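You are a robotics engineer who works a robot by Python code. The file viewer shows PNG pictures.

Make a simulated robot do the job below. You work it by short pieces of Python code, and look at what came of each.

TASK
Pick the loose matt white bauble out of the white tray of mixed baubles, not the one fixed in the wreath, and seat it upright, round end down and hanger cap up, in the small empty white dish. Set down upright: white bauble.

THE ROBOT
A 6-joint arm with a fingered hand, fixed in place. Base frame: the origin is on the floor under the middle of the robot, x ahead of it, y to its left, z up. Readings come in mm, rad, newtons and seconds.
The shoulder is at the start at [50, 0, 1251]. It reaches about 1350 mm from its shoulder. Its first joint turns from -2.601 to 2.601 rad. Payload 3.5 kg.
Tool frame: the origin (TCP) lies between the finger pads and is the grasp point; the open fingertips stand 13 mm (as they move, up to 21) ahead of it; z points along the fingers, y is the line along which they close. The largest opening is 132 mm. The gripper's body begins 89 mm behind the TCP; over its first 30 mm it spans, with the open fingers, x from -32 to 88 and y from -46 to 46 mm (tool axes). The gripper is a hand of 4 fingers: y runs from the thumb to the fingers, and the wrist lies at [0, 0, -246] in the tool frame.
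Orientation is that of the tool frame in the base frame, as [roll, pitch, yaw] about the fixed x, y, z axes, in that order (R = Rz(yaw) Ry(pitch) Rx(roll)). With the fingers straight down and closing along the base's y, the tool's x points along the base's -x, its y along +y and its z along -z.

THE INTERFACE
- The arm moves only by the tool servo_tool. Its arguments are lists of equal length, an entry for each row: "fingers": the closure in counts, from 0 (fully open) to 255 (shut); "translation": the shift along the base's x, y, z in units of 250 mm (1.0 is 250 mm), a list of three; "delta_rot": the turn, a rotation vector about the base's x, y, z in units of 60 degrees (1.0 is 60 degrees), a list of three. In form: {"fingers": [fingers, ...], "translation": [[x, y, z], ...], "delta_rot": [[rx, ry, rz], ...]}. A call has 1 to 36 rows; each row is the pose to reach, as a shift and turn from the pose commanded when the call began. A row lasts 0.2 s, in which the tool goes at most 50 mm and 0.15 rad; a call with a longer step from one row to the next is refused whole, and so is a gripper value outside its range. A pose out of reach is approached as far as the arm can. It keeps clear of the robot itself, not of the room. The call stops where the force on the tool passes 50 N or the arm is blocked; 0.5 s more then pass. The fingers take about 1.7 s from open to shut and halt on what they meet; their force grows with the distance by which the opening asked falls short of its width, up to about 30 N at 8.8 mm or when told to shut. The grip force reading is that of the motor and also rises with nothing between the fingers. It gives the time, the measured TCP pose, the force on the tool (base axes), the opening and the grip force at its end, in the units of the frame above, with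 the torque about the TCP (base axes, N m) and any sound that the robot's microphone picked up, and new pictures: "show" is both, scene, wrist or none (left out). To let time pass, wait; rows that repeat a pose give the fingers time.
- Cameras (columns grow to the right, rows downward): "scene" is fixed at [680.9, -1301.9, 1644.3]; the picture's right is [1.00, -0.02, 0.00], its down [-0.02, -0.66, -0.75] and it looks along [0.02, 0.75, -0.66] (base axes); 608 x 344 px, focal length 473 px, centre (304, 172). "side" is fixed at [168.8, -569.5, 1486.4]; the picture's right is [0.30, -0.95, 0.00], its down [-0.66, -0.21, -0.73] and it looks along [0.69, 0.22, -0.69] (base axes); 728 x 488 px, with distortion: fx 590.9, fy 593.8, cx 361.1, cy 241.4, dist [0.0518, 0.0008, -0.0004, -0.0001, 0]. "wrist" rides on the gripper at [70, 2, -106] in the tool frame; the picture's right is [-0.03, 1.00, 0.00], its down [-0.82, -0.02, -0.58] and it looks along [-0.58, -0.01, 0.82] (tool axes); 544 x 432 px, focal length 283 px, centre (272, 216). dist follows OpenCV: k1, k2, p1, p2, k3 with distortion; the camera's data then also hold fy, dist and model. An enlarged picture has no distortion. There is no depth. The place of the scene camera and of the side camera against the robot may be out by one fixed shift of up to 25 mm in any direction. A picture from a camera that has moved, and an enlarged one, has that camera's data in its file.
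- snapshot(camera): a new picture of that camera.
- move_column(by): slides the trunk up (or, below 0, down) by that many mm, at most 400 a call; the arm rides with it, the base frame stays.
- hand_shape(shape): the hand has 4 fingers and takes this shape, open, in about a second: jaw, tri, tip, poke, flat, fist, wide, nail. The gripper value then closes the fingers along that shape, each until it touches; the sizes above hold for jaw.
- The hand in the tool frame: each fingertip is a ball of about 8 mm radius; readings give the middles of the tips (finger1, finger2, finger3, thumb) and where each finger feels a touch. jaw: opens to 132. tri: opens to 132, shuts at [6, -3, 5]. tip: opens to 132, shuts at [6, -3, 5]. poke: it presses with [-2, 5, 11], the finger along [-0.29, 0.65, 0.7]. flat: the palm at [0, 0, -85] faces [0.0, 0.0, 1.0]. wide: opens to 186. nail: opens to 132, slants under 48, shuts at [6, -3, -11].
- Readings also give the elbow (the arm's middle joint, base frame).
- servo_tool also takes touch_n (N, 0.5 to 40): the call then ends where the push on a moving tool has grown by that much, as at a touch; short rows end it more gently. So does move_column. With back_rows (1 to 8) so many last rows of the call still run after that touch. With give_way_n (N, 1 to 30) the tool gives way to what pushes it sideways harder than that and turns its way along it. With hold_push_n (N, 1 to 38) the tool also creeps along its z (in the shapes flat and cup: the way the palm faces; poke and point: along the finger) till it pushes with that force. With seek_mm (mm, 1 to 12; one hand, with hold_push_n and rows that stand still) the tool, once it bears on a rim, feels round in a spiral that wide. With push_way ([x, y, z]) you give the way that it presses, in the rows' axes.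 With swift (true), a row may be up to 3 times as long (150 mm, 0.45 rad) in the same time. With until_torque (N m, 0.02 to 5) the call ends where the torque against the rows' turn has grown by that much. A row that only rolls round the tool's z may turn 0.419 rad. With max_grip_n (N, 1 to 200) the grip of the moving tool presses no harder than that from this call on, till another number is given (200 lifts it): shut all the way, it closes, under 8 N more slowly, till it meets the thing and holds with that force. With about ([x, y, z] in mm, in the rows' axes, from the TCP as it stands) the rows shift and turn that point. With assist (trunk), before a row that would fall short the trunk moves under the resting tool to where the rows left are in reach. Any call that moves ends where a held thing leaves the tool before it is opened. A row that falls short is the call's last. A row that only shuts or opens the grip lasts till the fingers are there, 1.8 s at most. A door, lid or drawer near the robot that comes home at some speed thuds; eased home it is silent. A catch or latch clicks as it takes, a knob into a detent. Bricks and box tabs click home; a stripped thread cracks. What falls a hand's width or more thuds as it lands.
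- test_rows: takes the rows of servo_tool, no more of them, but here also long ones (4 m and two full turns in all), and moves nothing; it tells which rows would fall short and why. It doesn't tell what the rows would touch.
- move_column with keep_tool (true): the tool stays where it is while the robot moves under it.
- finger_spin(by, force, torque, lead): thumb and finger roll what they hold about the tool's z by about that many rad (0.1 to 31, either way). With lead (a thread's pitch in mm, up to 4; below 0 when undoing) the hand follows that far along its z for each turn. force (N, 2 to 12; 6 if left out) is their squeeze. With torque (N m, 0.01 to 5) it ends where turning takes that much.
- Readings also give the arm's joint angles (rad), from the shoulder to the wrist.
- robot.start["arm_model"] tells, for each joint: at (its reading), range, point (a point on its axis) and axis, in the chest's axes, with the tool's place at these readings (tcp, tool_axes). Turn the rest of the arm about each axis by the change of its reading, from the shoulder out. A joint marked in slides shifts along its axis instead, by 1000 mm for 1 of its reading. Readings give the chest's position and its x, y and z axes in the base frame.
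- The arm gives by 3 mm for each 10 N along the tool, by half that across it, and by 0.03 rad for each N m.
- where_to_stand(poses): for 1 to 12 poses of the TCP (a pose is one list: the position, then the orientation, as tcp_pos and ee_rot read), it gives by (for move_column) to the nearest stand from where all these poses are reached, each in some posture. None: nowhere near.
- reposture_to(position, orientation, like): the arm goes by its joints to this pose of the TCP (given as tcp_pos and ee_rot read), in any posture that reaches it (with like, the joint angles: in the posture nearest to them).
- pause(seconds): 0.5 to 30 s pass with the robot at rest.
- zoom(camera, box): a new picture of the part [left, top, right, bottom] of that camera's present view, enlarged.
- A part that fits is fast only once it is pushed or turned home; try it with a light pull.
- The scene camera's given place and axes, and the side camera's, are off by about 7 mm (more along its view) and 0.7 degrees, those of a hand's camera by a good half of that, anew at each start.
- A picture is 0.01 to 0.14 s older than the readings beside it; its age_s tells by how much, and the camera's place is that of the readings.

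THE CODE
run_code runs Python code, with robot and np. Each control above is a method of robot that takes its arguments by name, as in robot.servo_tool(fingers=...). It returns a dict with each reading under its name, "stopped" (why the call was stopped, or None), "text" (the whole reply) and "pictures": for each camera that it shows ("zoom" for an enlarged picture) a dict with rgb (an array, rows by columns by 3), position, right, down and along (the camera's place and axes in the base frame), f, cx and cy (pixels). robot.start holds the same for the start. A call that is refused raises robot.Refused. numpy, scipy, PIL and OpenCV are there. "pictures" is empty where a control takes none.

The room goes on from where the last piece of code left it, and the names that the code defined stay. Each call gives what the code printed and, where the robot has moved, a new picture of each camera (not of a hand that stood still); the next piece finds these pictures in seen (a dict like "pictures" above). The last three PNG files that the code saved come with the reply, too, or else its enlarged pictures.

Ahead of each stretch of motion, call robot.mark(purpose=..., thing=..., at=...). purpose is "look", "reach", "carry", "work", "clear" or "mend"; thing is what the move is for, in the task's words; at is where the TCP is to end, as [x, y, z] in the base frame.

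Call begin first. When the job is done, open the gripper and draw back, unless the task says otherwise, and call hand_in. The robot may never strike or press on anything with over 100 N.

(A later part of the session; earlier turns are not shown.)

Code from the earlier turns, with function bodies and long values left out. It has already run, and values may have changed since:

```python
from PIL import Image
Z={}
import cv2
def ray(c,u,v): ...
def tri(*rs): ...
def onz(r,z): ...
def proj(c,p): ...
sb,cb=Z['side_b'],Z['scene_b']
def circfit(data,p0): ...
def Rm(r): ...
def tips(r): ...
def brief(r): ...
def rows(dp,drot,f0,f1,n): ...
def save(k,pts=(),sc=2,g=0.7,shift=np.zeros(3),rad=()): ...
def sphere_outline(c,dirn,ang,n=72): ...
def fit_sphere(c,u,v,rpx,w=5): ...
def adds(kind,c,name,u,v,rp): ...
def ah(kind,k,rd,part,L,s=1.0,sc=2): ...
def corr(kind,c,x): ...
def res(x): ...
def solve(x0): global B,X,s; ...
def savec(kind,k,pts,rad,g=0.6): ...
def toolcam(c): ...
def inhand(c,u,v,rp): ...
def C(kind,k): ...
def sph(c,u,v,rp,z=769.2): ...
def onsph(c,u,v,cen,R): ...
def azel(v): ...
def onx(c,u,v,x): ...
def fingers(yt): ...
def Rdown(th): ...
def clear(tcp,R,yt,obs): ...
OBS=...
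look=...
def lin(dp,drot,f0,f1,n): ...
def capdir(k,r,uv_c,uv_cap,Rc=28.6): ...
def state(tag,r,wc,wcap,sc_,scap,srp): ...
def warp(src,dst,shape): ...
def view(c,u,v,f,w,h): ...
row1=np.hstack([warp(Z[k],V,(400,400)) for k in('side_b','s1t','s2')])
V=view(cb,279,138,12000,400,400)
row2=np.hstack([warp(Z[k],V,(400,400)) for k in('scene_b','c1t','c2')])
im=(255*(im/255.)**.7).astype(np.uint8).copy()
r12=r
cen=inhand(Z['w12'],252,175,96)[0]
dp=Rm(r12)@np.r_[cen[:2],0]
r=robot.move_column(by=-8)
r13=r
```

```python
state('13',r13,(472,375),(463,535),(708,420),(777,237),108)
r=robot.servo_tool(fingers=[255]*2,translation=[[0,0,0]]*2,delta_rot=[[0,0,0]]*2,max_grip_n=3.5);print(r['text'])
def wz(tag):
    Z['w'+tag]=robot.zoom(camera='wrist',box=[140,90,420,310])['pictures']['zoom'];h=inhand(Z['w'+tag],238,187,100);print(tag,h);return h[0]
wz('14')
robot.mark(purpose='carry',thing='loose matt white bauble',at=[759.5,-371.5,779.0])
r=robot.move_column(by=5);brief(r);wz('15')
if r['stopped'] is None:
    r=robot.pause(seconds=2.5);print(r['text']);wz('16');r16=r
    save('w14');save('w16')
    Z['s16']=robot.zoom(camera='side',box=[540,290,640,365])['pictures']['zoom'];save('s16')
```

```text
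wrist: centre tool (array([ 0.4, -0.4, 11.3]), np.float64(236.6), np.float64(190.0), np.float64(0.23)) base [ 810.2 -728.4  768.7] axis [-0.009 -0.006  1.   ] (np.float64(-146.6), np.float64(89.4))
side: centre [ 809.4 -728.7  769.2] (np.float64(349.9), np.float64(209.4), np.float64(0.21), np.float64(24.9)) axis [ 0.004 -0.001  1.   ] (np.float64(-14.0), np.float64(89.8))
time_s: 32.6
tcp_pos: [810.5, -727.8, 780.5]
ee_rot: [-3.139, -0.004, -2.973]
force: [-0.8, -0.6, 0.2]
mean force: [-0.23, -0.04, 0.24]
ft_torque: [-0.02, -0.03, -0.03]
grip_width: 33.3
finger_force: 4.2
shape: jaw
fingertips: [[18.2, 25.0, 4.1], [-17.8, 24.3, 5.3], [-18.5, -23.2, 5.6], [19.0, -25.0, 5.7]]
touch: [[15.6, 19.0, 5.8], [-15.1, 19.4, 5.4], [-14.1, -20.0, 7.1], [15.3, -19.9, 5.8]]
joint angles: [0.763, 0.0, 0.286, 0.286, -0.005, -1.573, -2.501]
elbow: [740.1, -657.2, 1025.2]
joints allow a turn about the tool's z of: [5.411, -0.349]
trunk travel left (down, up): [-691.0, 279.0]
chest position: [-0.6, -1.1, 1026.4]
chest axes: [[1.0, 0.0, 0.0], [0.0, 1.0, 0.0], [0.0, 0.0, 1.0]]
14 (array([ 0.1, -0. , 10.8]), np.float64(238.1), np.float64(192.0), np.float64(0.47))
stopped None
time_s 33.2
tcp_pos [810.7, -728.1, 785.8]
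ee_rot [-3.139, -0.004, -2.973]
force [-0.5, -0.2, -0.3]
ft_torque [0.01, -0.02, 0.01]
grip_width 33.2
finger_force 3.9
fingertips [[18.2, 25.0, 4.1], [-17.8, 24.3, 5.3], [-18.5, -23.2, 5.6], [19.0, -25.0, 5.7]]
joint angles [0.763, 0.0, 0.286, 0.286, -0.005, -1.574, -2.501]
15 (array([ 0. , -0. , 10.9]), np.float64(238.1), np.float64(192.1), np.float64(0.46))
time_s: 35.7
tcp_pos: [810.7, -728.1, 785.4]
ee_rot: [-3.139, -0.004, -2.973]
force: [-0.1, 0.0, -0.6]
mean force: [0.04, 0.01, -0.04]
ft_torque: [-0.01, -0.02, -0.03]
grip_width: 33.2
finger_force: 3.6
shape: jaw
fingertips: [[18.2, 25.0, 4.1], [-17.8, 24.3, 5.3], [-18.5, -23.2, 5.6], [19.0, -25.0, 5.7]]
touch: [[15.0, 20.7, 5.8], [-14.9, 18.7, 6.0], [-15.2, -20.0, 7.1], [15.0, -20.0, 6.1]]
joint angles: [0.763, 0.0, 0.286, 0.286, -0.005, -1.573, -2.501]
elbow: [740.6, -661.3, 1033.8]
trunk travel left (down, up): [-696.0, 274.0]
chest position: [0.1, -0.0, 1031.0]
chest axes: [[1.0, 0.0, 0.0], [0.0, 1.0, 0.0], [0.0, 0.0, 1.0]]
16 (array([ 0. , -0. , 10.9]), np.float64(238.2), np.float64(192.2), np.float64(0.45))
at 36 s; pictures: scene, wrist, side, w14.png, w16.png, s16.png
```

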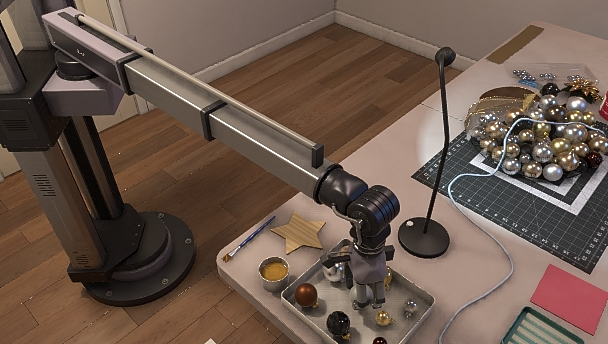

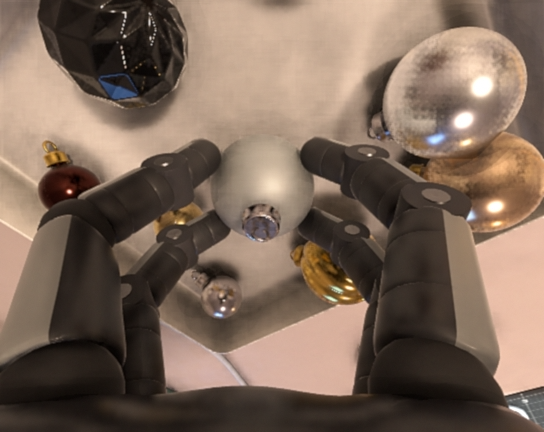

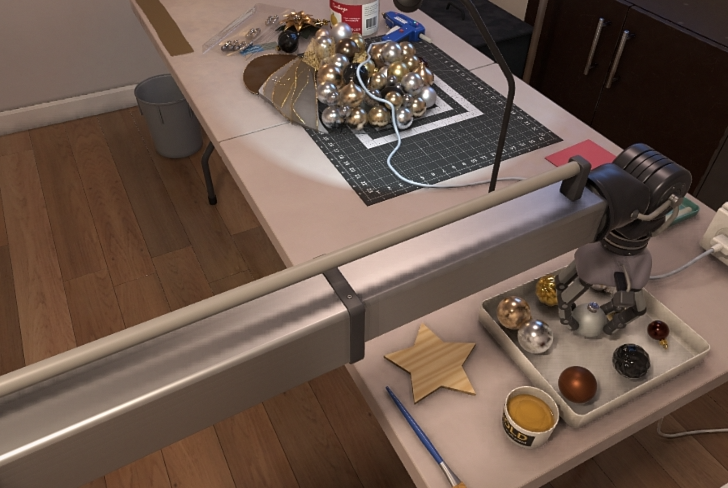

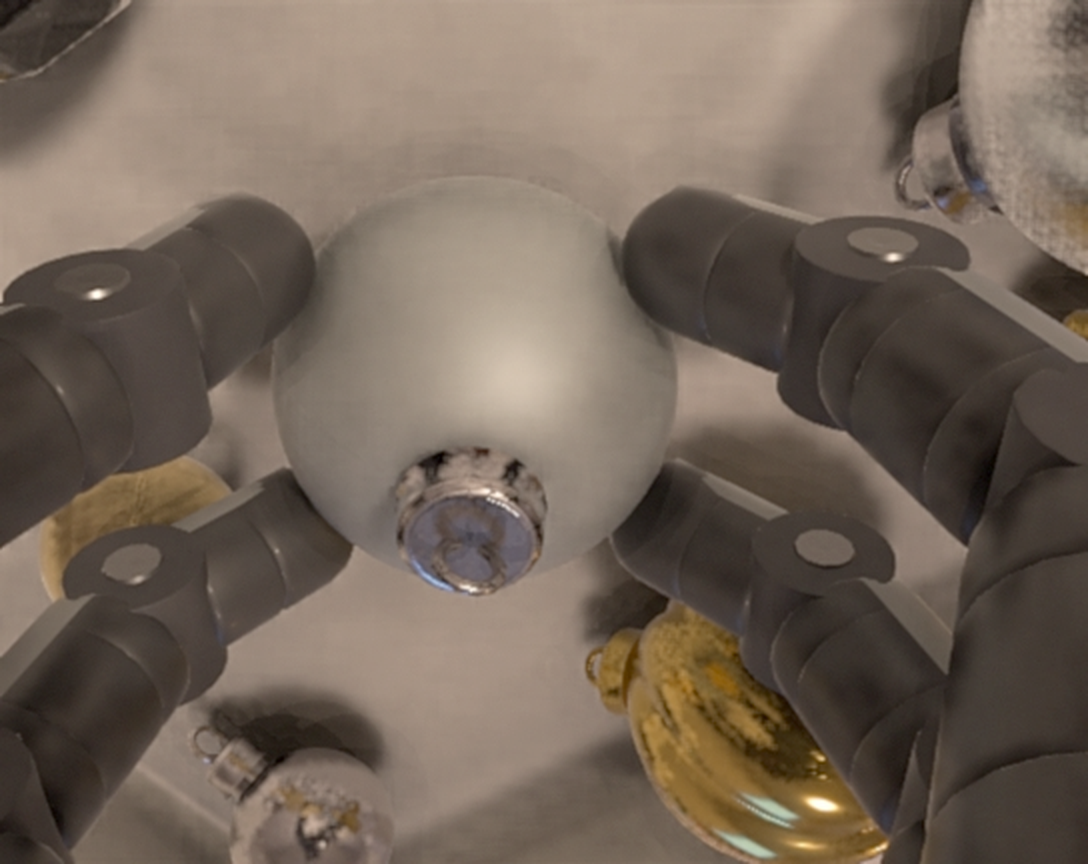

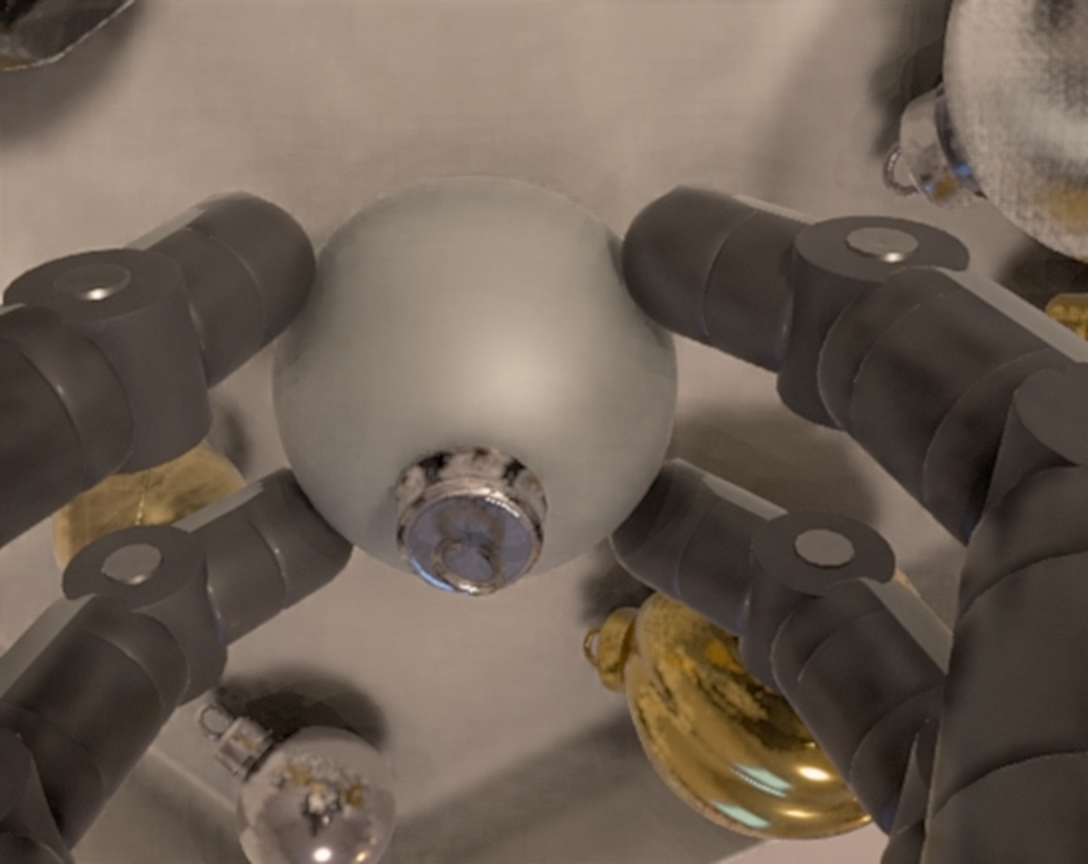

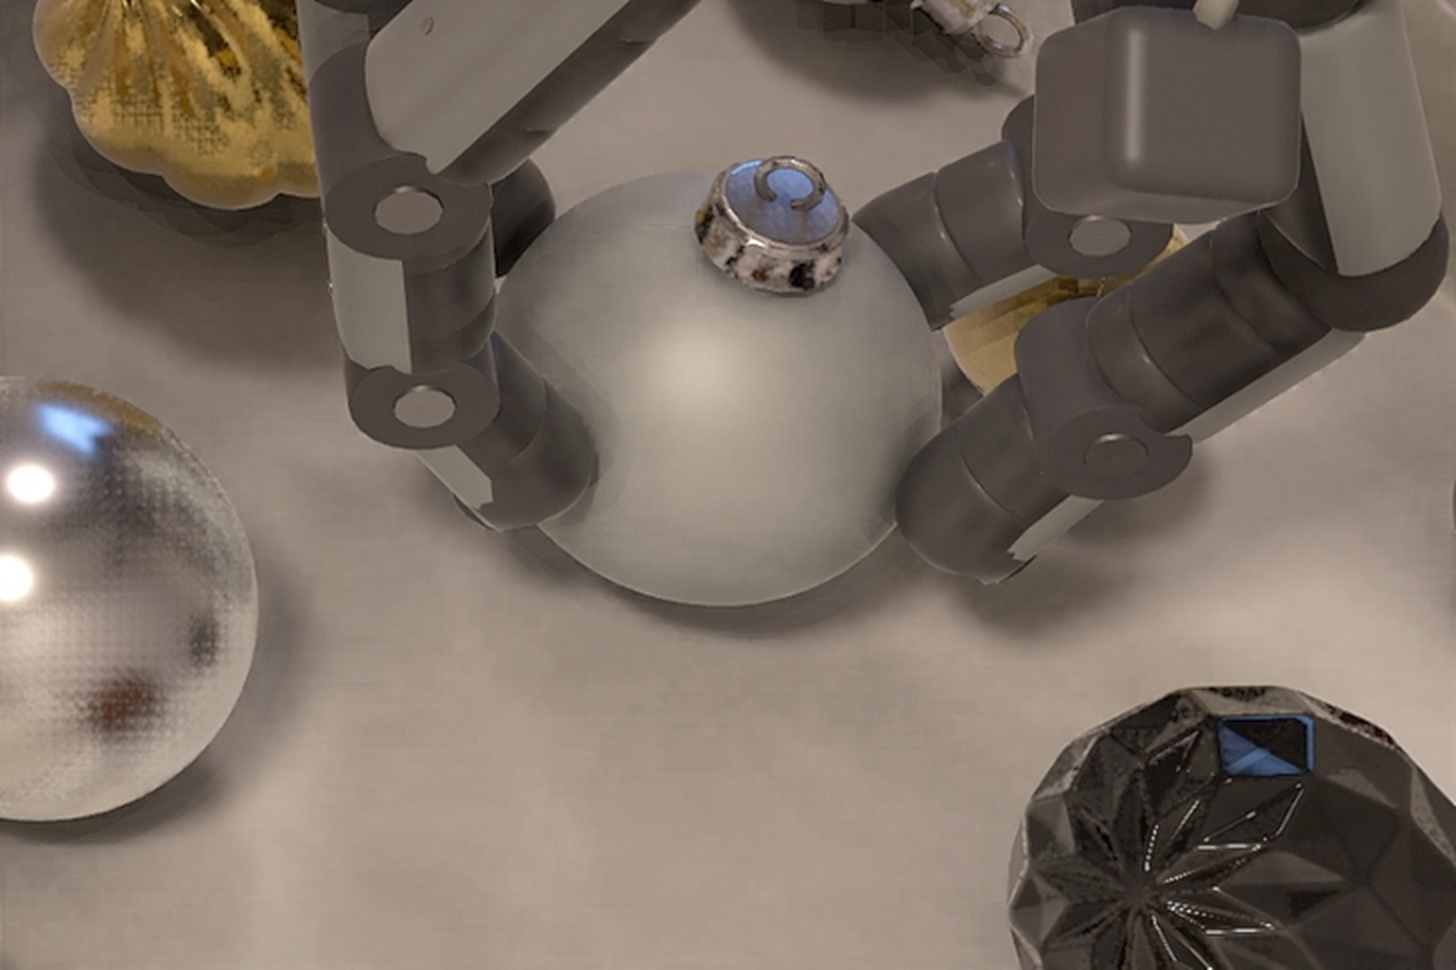

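```python
state('16',r16,(476,384),(471,544),None,None,0)
r=robot.move_column(by=60);brief(r);c=wz('17')
if r['stopped'] is None and c[2]<12:
    rw=rows([758.9-809.4,-372.1+728.6,0],[0,0,0],255,255,16)
    t=robot.test_rows(**rw);print(t['text'])
    if 'every row is in reach' in t['text']:
        r=robot.servo_tool(**rw);print(r['text']);r18=r;wz('18')
        Z['w18b']=robot.zoom(camera='wrist',box=[130,30,400,260])['pictures']['zoom'];save('w18b')
        Z['s18']=robot.zoom(camera='side',box=[290,200,430,335])['pictures']['zoom'];save('s18')
        Z['c18']=robot.zoom(camera='scene',box=[280,135,380,210])['pictures']['zoom'];save('c18')
```

```text
wrist: centre tool (array([ 0. , -0. , 10.9]), np.float64(238.1), np.float64(192.2), np.float64(0.46)) base [ 810.7 -728.1  774.5] axis [0.004 0.008 1.   ] (np.float64(66.3), np.float64(89.5))
stopped the held thing left the tool; the commanded pose is now the measured one
time_s 36.9
tcp_pos [810.1, -727.4, 818.7]
ee_rot [-3.139, -0.004, -2.973]
force [0.3, 0.0, 0.2]
ft_torque [0.01, 0.0, -0.01]
grip_width 18.3
finger_force 0.1
fingertips [[18.4, 18.2, 4.8], [-18.1, 16.7, 5.3], [-17.7, -16.2, 5.9], [18.8, -18.4, 4.8]]
joint angles [0.763, 0.0, 0.286, 0.286, -0.005, -1.573, -2.501]
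17 (array([ 0.2, -0.4, 14.2]), np.float64(237.0), np.float64(185.2), np.float64(1.51))
at 37 s; pictures: scene, wrist, side, 108_zoom.png
```

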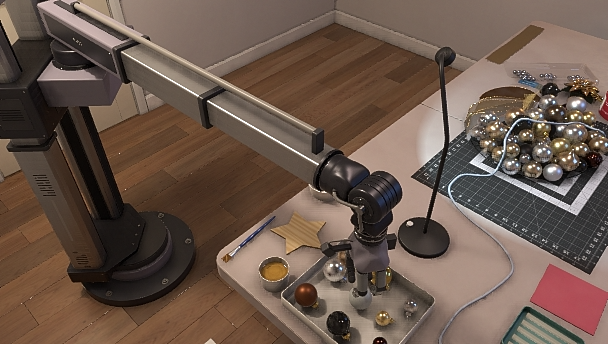

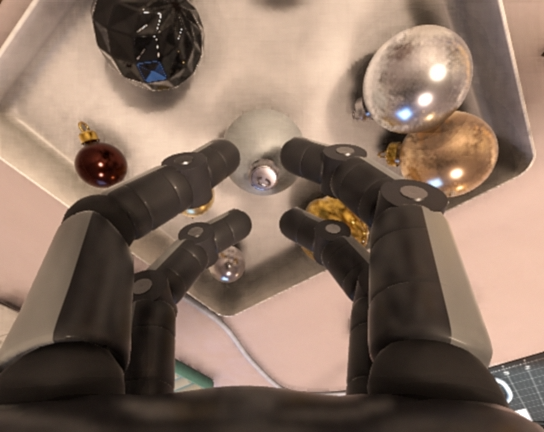

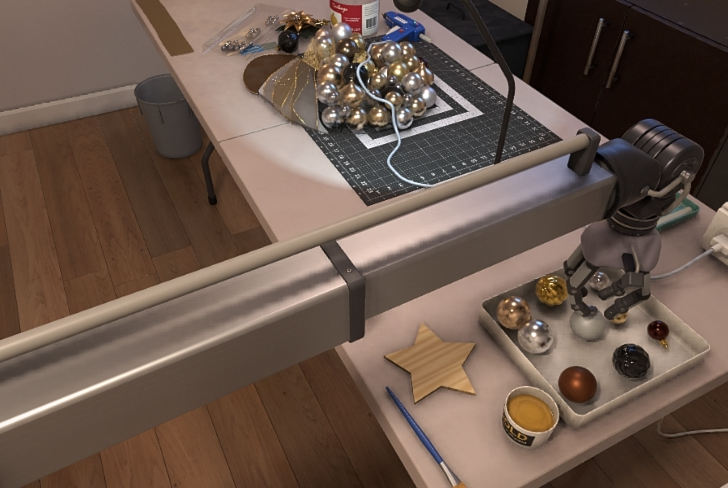

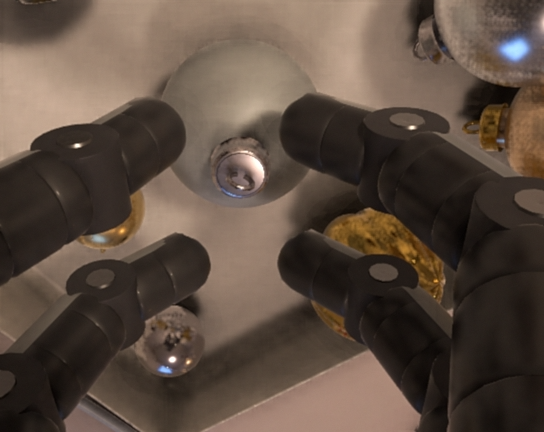

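```python
print(r['text']);r17=r
look('17',r,sbox=[540,290,640,365],cbox=[310,255,410,330])
print(robot.snapshot(camera='side')['text'])
```

```text
time_s: 36.9
tcp_pos: [810.1, -727.4, 818.7]
ee_rot: [-3.139, -0.004, -2.973]
force: [0.3, 0.0, 0.2]
ft_torque: [0.01, 0.0, -0.01]
grip_width: 18.3
finger_force: 0.1
shape: jaw
fingertips: [[18.4, 18.2, 4.8], [-18.1, 16.7, 5.3], [-17.7, -16.2, 5.9], [18.8, -18.4, 4.8]]
joint angles: [0.763, 0.0, 0.286, 0.286, -0.005, -1.573, -2.501]
elbow: [737.3, -657.9, 1063.3]
trunk travel left (down, up): [-730.0, 240.0]
chest position: [-0.7, -0.6, 1065.7]
chest axes: [[1.0, 0.0, 0.0002], [0.0, 1.0, -0.0001], [-0.0002, 0.0001, 1.0]]
stopped: the held thing left the tool; the commanded pose is now the measured one
taken
at 37 s; pictures: w17.png, s17.png, c17.png
```

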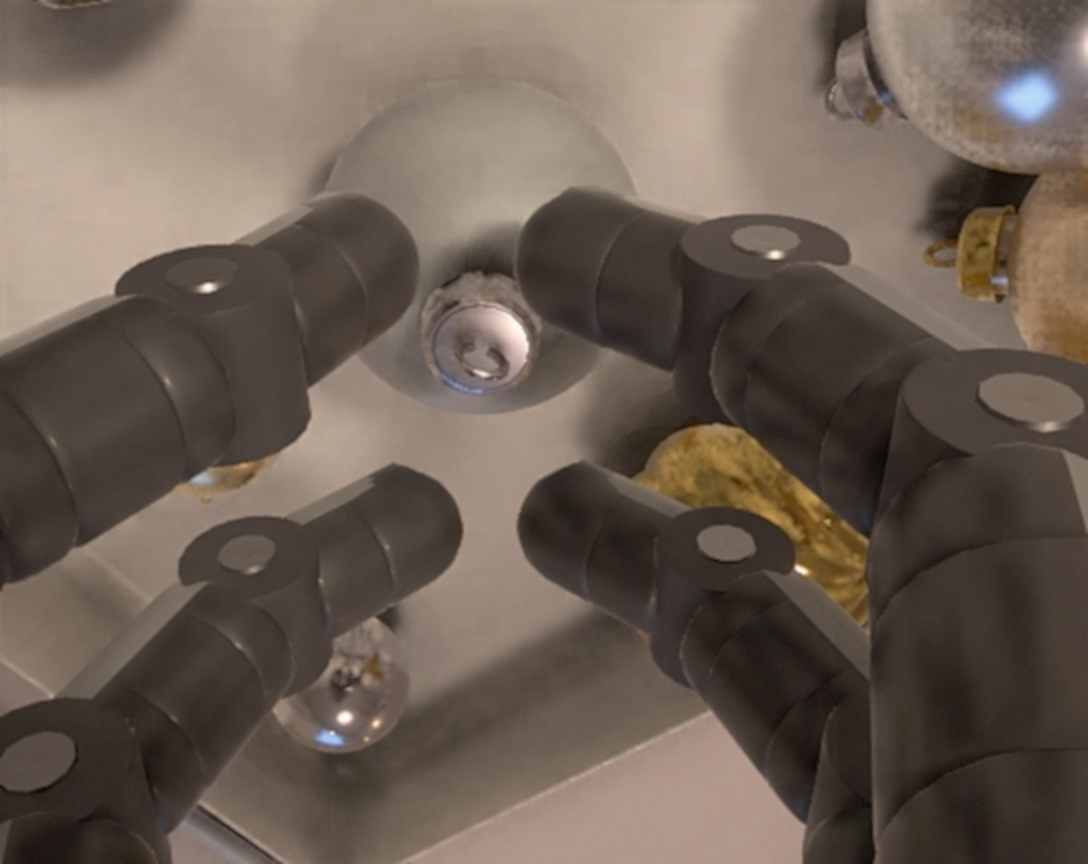

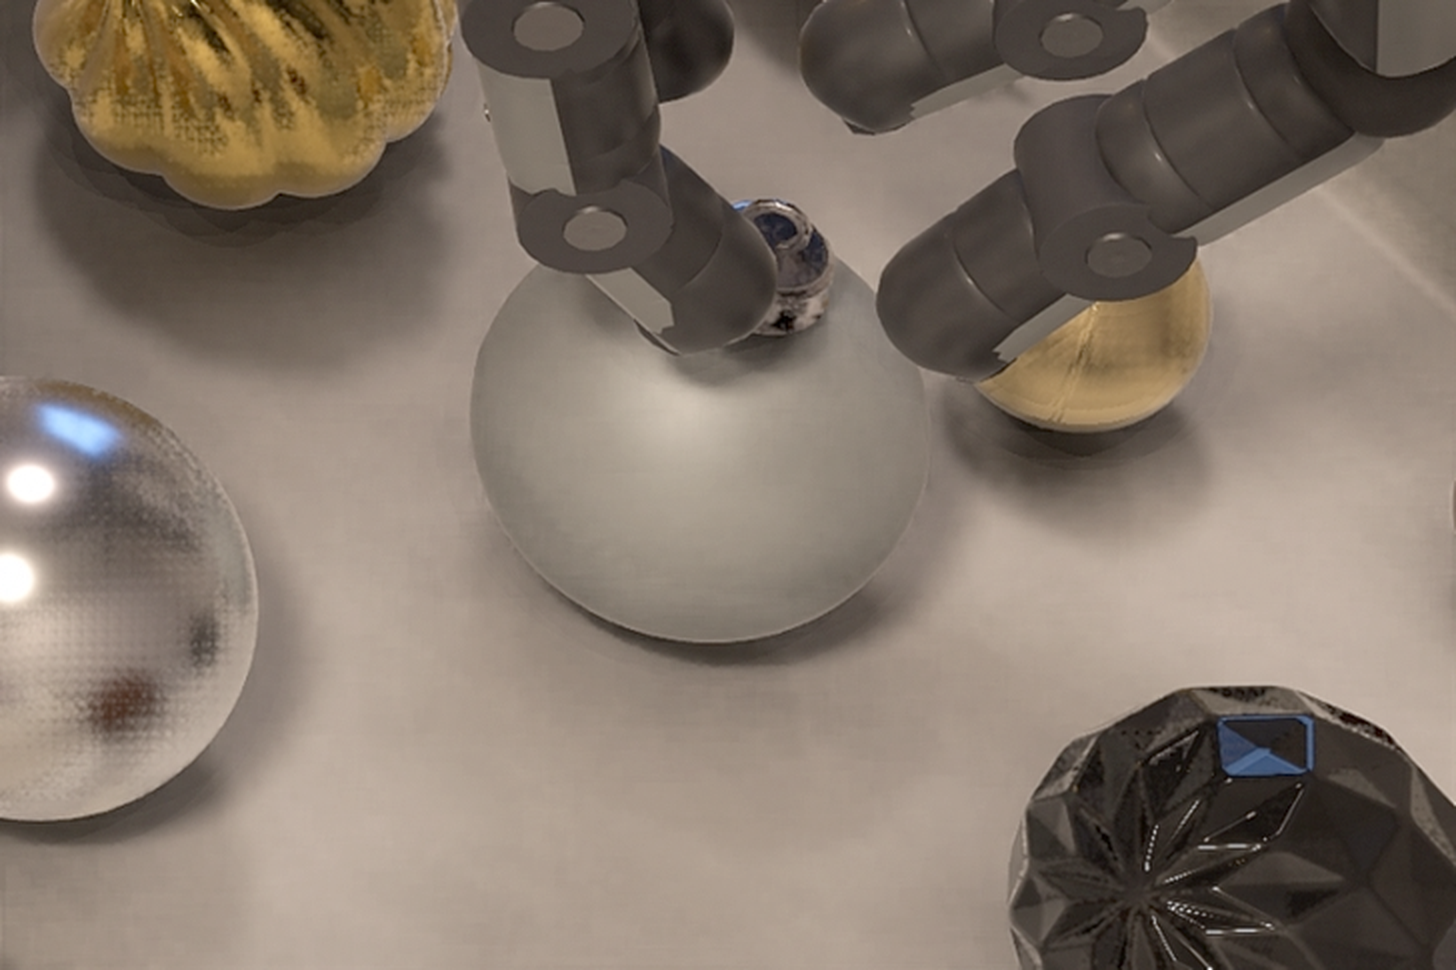

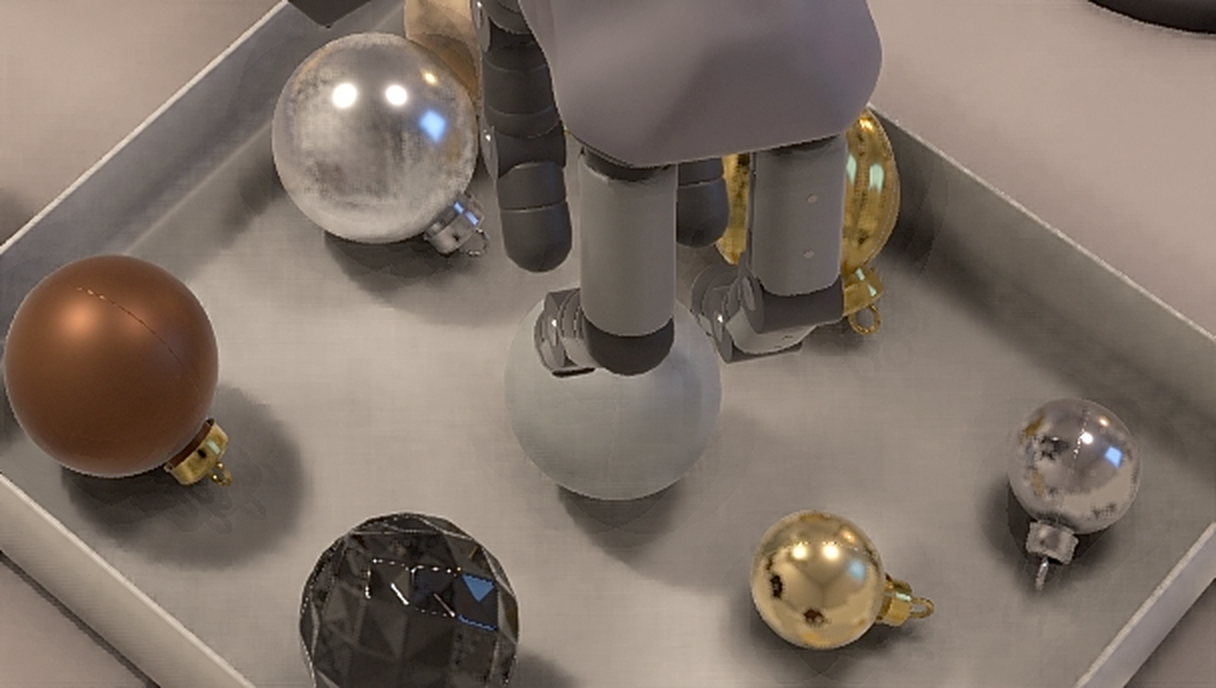

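```python
h=inhand(Z['w17'],241,122,81);print(h)
p,i=sph(C('side','s17'),350,212,108);print(p.round(1),i)
p2,i=sph(C('scene','c17'),306,196,53);print(p2.round(1),i)
print('axis wrist',Rm(r17)@onsph(toolcam(Z['w17']),482/2,347/2,h[0],32.3)[0],'side',onsph(C('side','s17'),765/2,246/2,p,32.3)[0])
print(clear(p+[0,0,-1.5+5.2],Rdown(99.6),31.2,{**{k:OBS[k] for k in OBS if k!='white'},'w':(p,24.9)}))
print('tool offset from side camera',Rm(r17).T@(p+[1.0,0.5,0]-r17['tcp_pos']))
```

```text
(array([ 1. , -0.1, 50.1]), np.float64(240.7), np.float64(125.6), np.float64(0.26))
[ 808.5 -728.5  769.2] (np.float64(348.9), np.float64(212.3), np.float64(0.33), np.float64(24.9))
[ 808.4 -728.4  769.2] (np.float64(306.1), np.float64(194.0), np.float64(0.4), np.float64(24.8))
axis wrist [-0.01792813  0.02189475  1.0000036 ] side [-0.021  0.031  0.999]
{'silver': 7.2, 'gold': 8.4, 'rose': 32.5, 'black': 9.6, 'sgold': 2.6, 'brown': 60.3, 'w': 3.2}
tool offset from side camera [ 0.53540282 -0.31235088 49.50351382]
at 37 s; pictures: none, as the robot has not moved
```

```python
robot.mark(purpose='mend',thing='loose matt white bauble',at=[809.4,-727.8,772.5])
r=robot.servo_tool(**lin([-0.7,-0.3,0],[0,0,-5],200,167,4),max_grip_n=200);brief(r)
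r=robot.move_column(by=-46,touch_n=2.5);brief(r);r19=r
look('19',r,sbox=[540,290,640,365],cbox=[310,255,410,330])
print(inhand(Z['w19'],236,203,105))
```

```text
stopped None
time_s 38.6
tcp_pos [810.1, -727.5, 818.8]
ee_rot [-3.14, -0.005, -3.059]
force [0.7, 0.2, -0.4]
ft_torque [0.0, 0.01, 0.04]
grip_width 43.9
finger_force 0.1
fingertips [[17.5, 29.8, 5.6], [-17.3, 30.8, 4.7], [-18.7, -30.3, 4.8], [19.1, -31.2, 5.6]]
joint angles [0.763, 0.0, 0.286, 0.286, -0.005, -1.574, -2.416]
stopped None
time_s 41.9
tcp_pos [810.5, -727.0, 772.2]
ee_rot [-3.14, -0.005, -3.057]
force [-0.5, -0.1, 0.2]
ft_torque [-0.01, 0.03, -0.01]
grip_width 44.7
finger_force 0.2
fingertips [[17.5, 29.8, 5.6], [-17.3, 30.8, 4.7], [-18.7, -30.3, 4.8], [19.1, -31.2, 5.6]]
joint angles [0.763, 0.0, 0.286, 0.286, -0.005, -1.574, -2.417]
(array([ 0.8, -0.3,  4.1]), np.float64(236.2), np.float64(203.3), np.float64(0.25))
at 42 s; pictures: scene, wrist, side, w19.png, s19.png, c19.png
```

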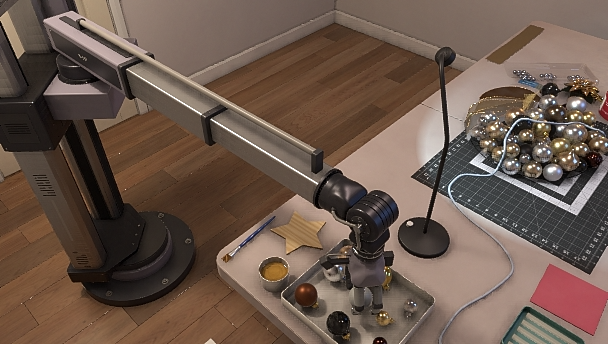

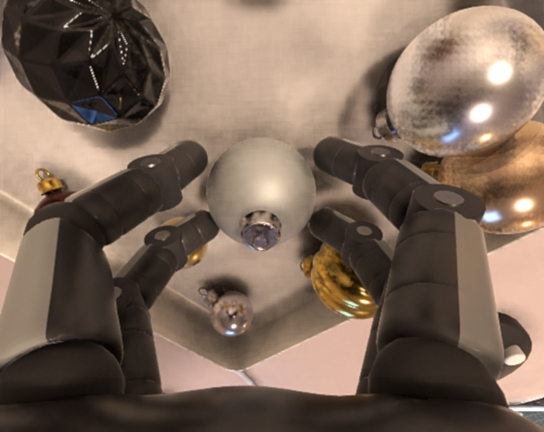

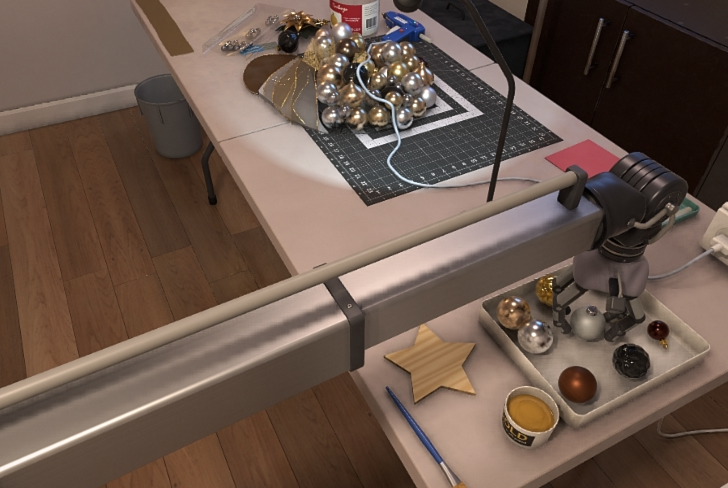

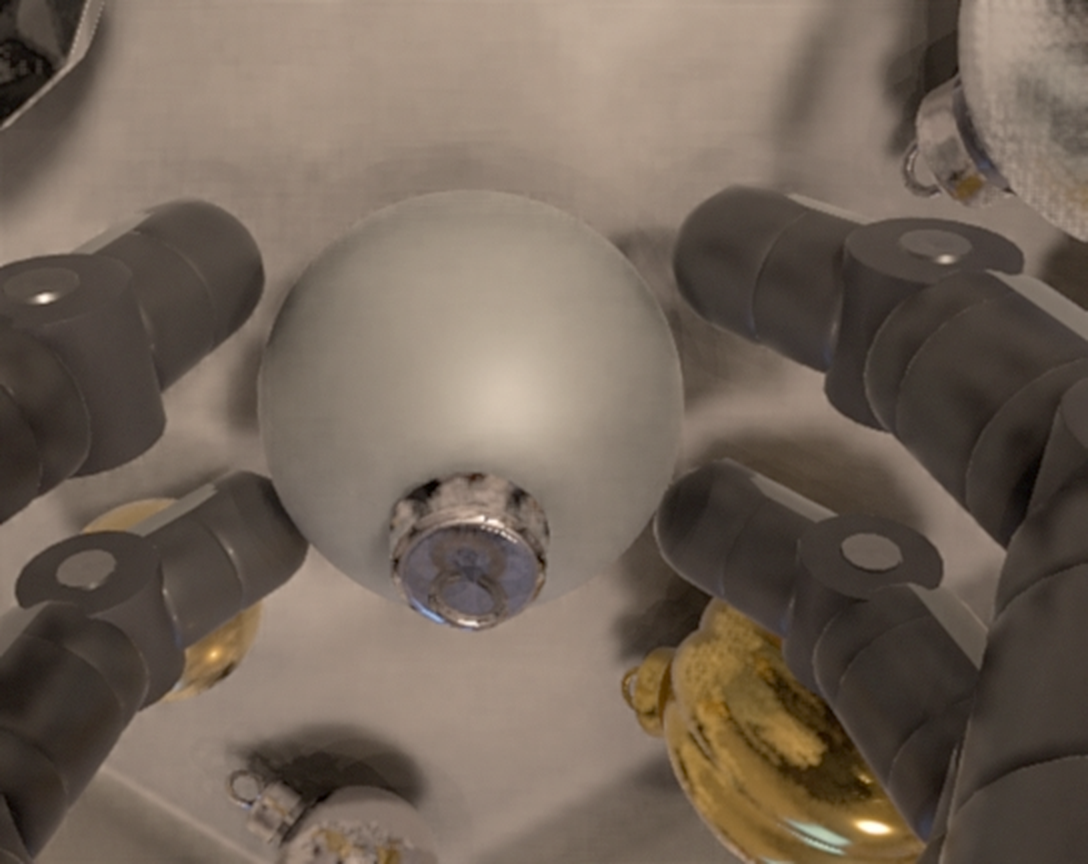

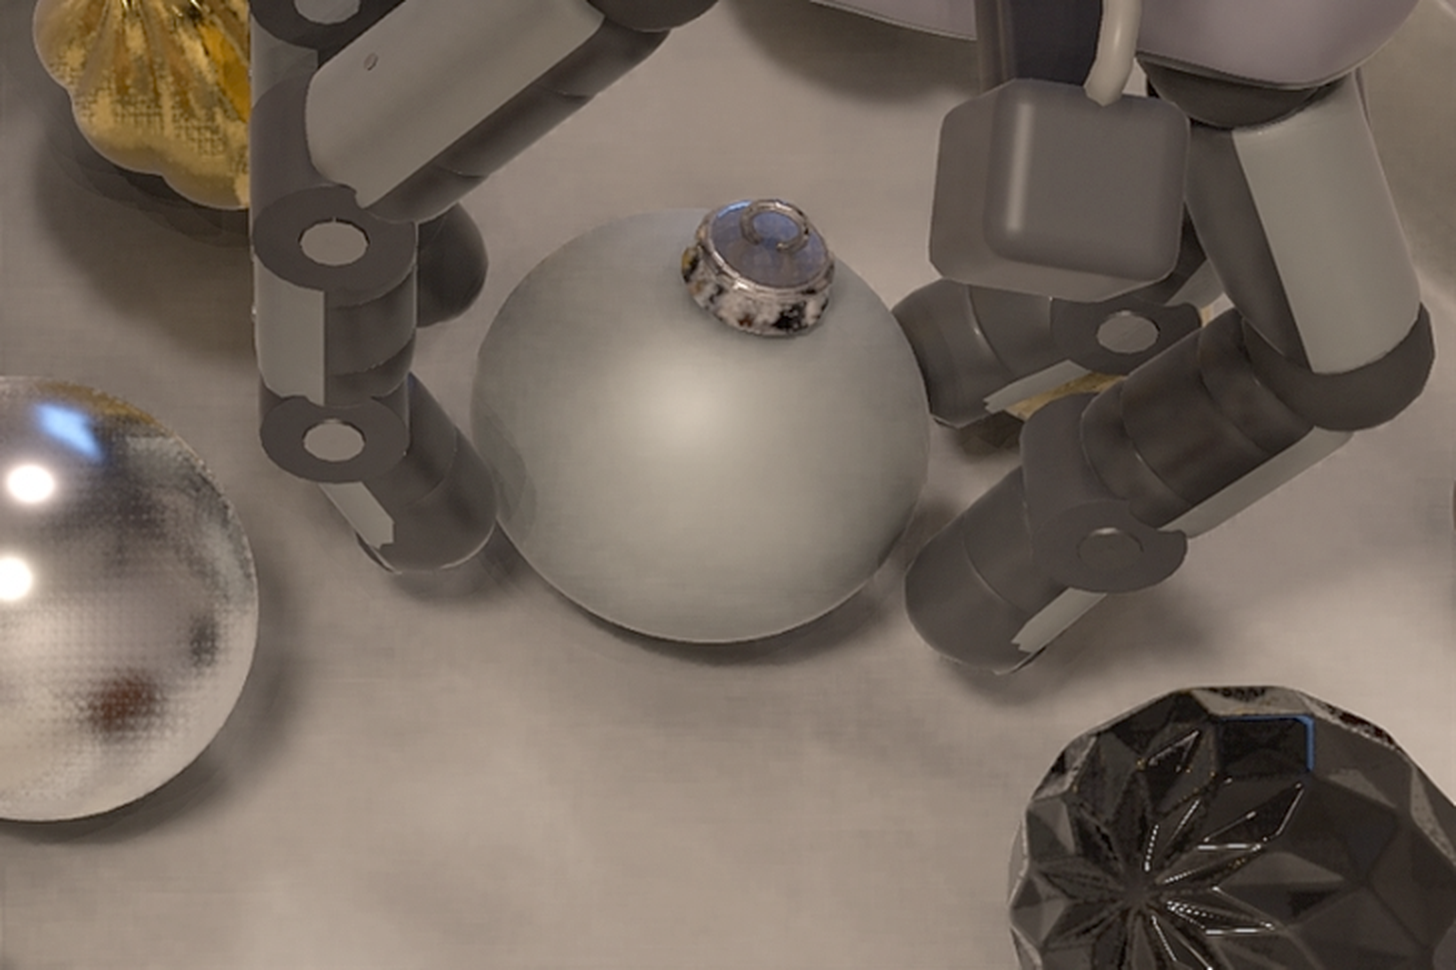

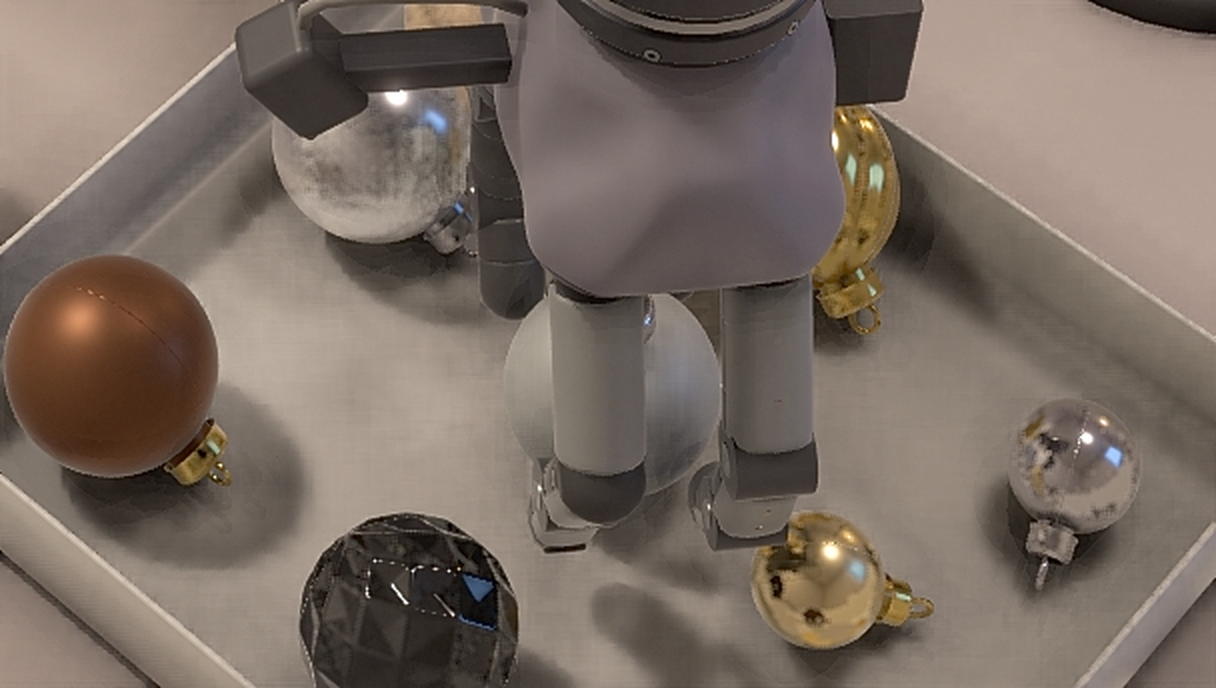

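```python
r=robot.servo_tool(fingers=[176,185,194,194],translation=[[0,0,0]]*4,delta_rot=[[0,0,0]]*4);print(r['text'])
def wz(tag,u=238,v=204,rp=105):
    Z['w'+tag]=robot.zoom(camera='wrist',box=[140,90,420,310])['pictures']['zoom'];h=inhand(Z['w'+tag],u,v,rp);print(tag,h);return h[0]
c=wz('20')
if 2.5<r['finger_force']<15 and c[2]<5.5:
    robot.mark(purpose='carry',thing='loose matt white bauble',at=[760.0,-371.5,779.0])
    r=robot.move_column(by=20,touch_n=10);print(r['text']);c2=wz('21')
    if r['stopped'] is None and abs(c2[2]-c[2])<0.7:
        r=robot.move_column(by=43,touch_n=10);print(r['text']);c2=wz('22');save('w22')
```

```text
time_s: 43.4
tcp_pos: [810.5, -727.0, 772.4]
ee_rot: [-3.14, -0.005, -3.057]
force: [0.0, 0.3, -0.1]
mean force: [0.11, 0.04, -0.07]
ft_torque: [-0.03, 0.02, -0.01]
grip_width: 34.9
finger_force: 11.4
shape: jaw
fingertips: [[18.5, 24.1, 2.9], [-17.8, 19.7, 2.7], [-18.4, -23.6, 3.0], [17.9, -21.7, 2.8]]
touch: [[15.5, 20.1, 4.3], [-16.2, 18.8, 3.3], [-15.0, -20.3, 4.2], [17.0, -18.9, 2.8]]
joint angles: [0.763, 0.0, 0.286, 0.286, -0.005, -1.574, -2.417]
elbow: [738.5, -656.8, 1016.6]
joints allow a turn about the tool's z of: [5.411, -0.524]
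trunk travel left (down, up): [-684.0, 286.0]
chest position: [-0.5, -0.3, 1018.6]
chest axes: [[1.0, 0.0, 0.0], [0.0, 1.0, 0.0], [0.0, 0.0, 1.0]]
20 (array([ 0.5, -0.4,  2.3]), np.float64(235.6), np.float64(208.8), np.float64(0.27))
time_s: 45.5
tcp_pos: [809.5, -728.1, 791.6]
ee_rot: [-3.14, -0.005, -3.057]
force: [-0.6, -1.0, 0.5]
ft_torque: [-0.01, 0.01, 0.02]
grip_width: 34.0
finger_force: 6.7
shape: jaw
fingertips: [[18.5, 24.1, 2.9], [-18.1, 20.1, 4.0], [-18.4, -23.6, 3.0], [18.4, -22.1, 3.7]]
touch: [[15.5, 20.7, 3.7], [-16.3, 18.0, 3.2], [-13.8, -20.5, 4.5], [17.3, -20.1, 4.5]]
joint angles: [0.763, 0.0, 0.286, 0.286, -0.005, -1.574, -2.417]
elbow: [739.3, -658.4, 1037.3]
trunk travel left (down, up): [-704.0, 266.0]
chest position: [0.3, 0.9, 1039.6]
chest axes: [[1.0, 0.0, 0.0], [0.0, 1.0, 0.0], [0.0, 0.0, 1.0]]
21 (array([ 0.3, -0.5,  2.5]), np.float64(235.5), np.float64(208.9), np.float64(0.34))
time_s: 49.0
tcp_pos: [809.6, -728.0, 835.6]
ee_rot: [-3.14, -0.005, -3.057]
force: [0.1, 0.2, -0.1]
ft_torque: [-0.02, -0.02, 0.0]
grip_width: 33.0
finger_force: 5.9
shape: jaw
fingertips: [[18.5, 24.1, 2.9], [-18.1, 20.1, 4.0], [-18.2, -24.5, 4.9], [18.4, -22.1, 3.7]]
touch: [[15.3, 19.5, 4.5], [-16.0, 18.0, 3.9], [-14.6, -20.1, 3.6], [16.8, -19.1, 3.3]]
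joint angles: [0.763, 0.0, 0.286, 0.286, -0.005, -1.574, -2.417]
elbow: [738.3, -658.9, 1082.3]
trunk travel left (down, up): [-747.0, 223.0]
chest position: [-0.2, 0.5, 1081.5]
chest axes: [[1.0, 0.0, 0.0], [0.0, 1.0, 0.0], [0.0, 0.0, 1.0]]
22 (array([ 0.5, -0.4,  2.2]), np.float64(235.6), np.float64(208.9), np.float64(0.25))
at 49 s; pictures: scene, wrist, side, w22.png
```

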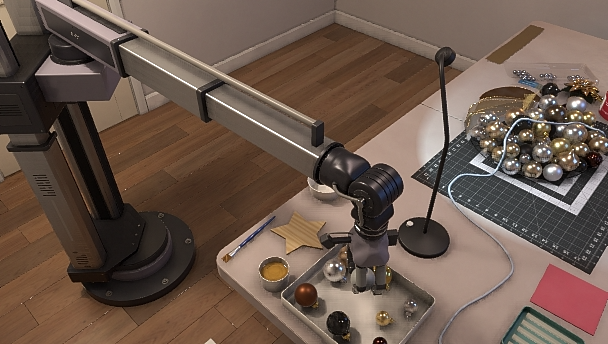

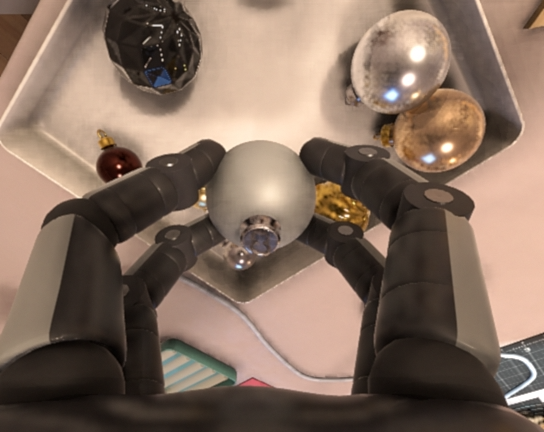

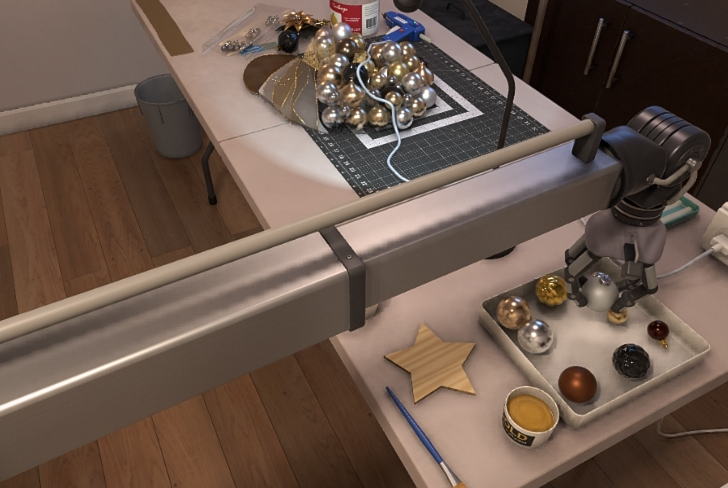

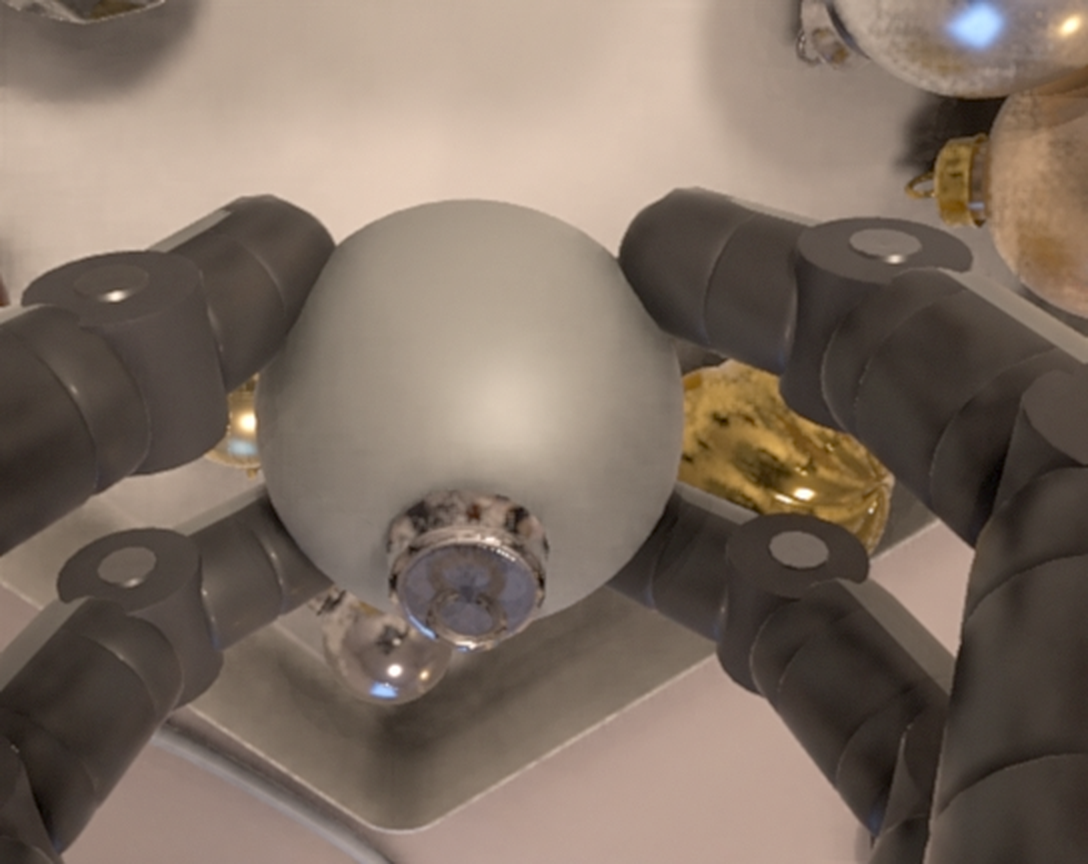

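```python
r22=r
cen=np.array([0.5,-0.4,2.3]);v=Rm(r22)@onsph(toolcam(Z['w22']),469/2,594/2,cen,32.3)[0];print('axis',v)
Z['s22']=robot.zoom(camera='side',box=[555,255,645,325])['pictures']['zoom'];save('s22')
tgt=np.array([-0.008,-0.002,1.0]);rv=np.degrees(np.cross(v,tgt));rv[2]=0;print('levelling',rv)
now=np.array(r22['tcp_pos'])+Rm(r22)@cen;print('ball (readings)',now)
dp=np.array([758.9+1.0,-372.1+0.6,0])-np.r_[now[:2],0];print(dp)
rw=rows(dp,rv,194,194,24)
t=robot.test_rows(**rw);print(t['text'])
if 'every row is in reach' in t['text'] and np.linalg.norm(rv)<3:
    r=robot.servo_tool(**rw);print(r['text']);r23=r;wz('23',236,209)
    Z['w23b']=robot.zoom(camera='wrist',box=[130,30,400,260])['pictures']['zoom'];save('w23b')
    Z['s23']=robot.zoom(camera='side',box=[290,200,430,335])['pictures']['zoom'];save('s23')
    Z['c23']=robot.zoom(camera='scene',box=[280,135,380,210])['pictures']['zoom'];save('c23')
```

```text
axis [-0.00381735  0.02134642  0.99998938]
levelling [ 1.33765035 -0.2396435   0.        ]
ball (readings) [ 809.12444468 -728.44543592  833.30316871]
[-49.22444468 356.94543592   0.        ]
every row is in reach
fingertips at the last pose, as now bent (base frame): [[741.0, -348.0, 832.0], [777.0, -349.0, 832.0], [780.0, -393.0, 830.0], [743.0, -394.0, 831.0]]
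time_s: 54.3
tcp_pos: [760.8, -371.0, 834.6]
ee_rot: [3.121, -0.001, -3.06]
force: [0.4, 0.0, -0.4]
ft_torque: [0.0, 0.02, 0.0]
grip_width: 33.7
finger_force: 11.9
shape: jaw
fingertips: [[18.5, 24.1, 2.9], [-18.1, 20.1, 4.0], [-17.9, -23.6, 4.7], [18.3, -22.4, 3.9]]
touch: [[14.7, 19.7, 4.1], [-16.7, 17.9, 3.6], [-15.1, -19.6, 4.3], [16.0, -19.9, 4.5]]
joint angles: [0.487, 0.0, 0.162, 0.162, 0.016, -1.583, -2.14]
elbow: [674.3, -326.6, 1082.5]
joints allow a turn about the tool's z of: [5.061, -0.873]
trunk travel left (down, up): [-747.0, 223.0]
chest position: [-0.2, 0.5, 1081.5]
chest axes: [[1.0, 0.0, 0.0], [0.0, 1.0, 0.0], [0.0, 0.0, 1.0]]
23 (array([ 0.4, -0.2,  2.2]), np.float64(236.6), np.float64(209.1), np.float64(0.25))
at 54 s; pictures: scene, wrist, side, w23b.png, s23.png, c23.png
```

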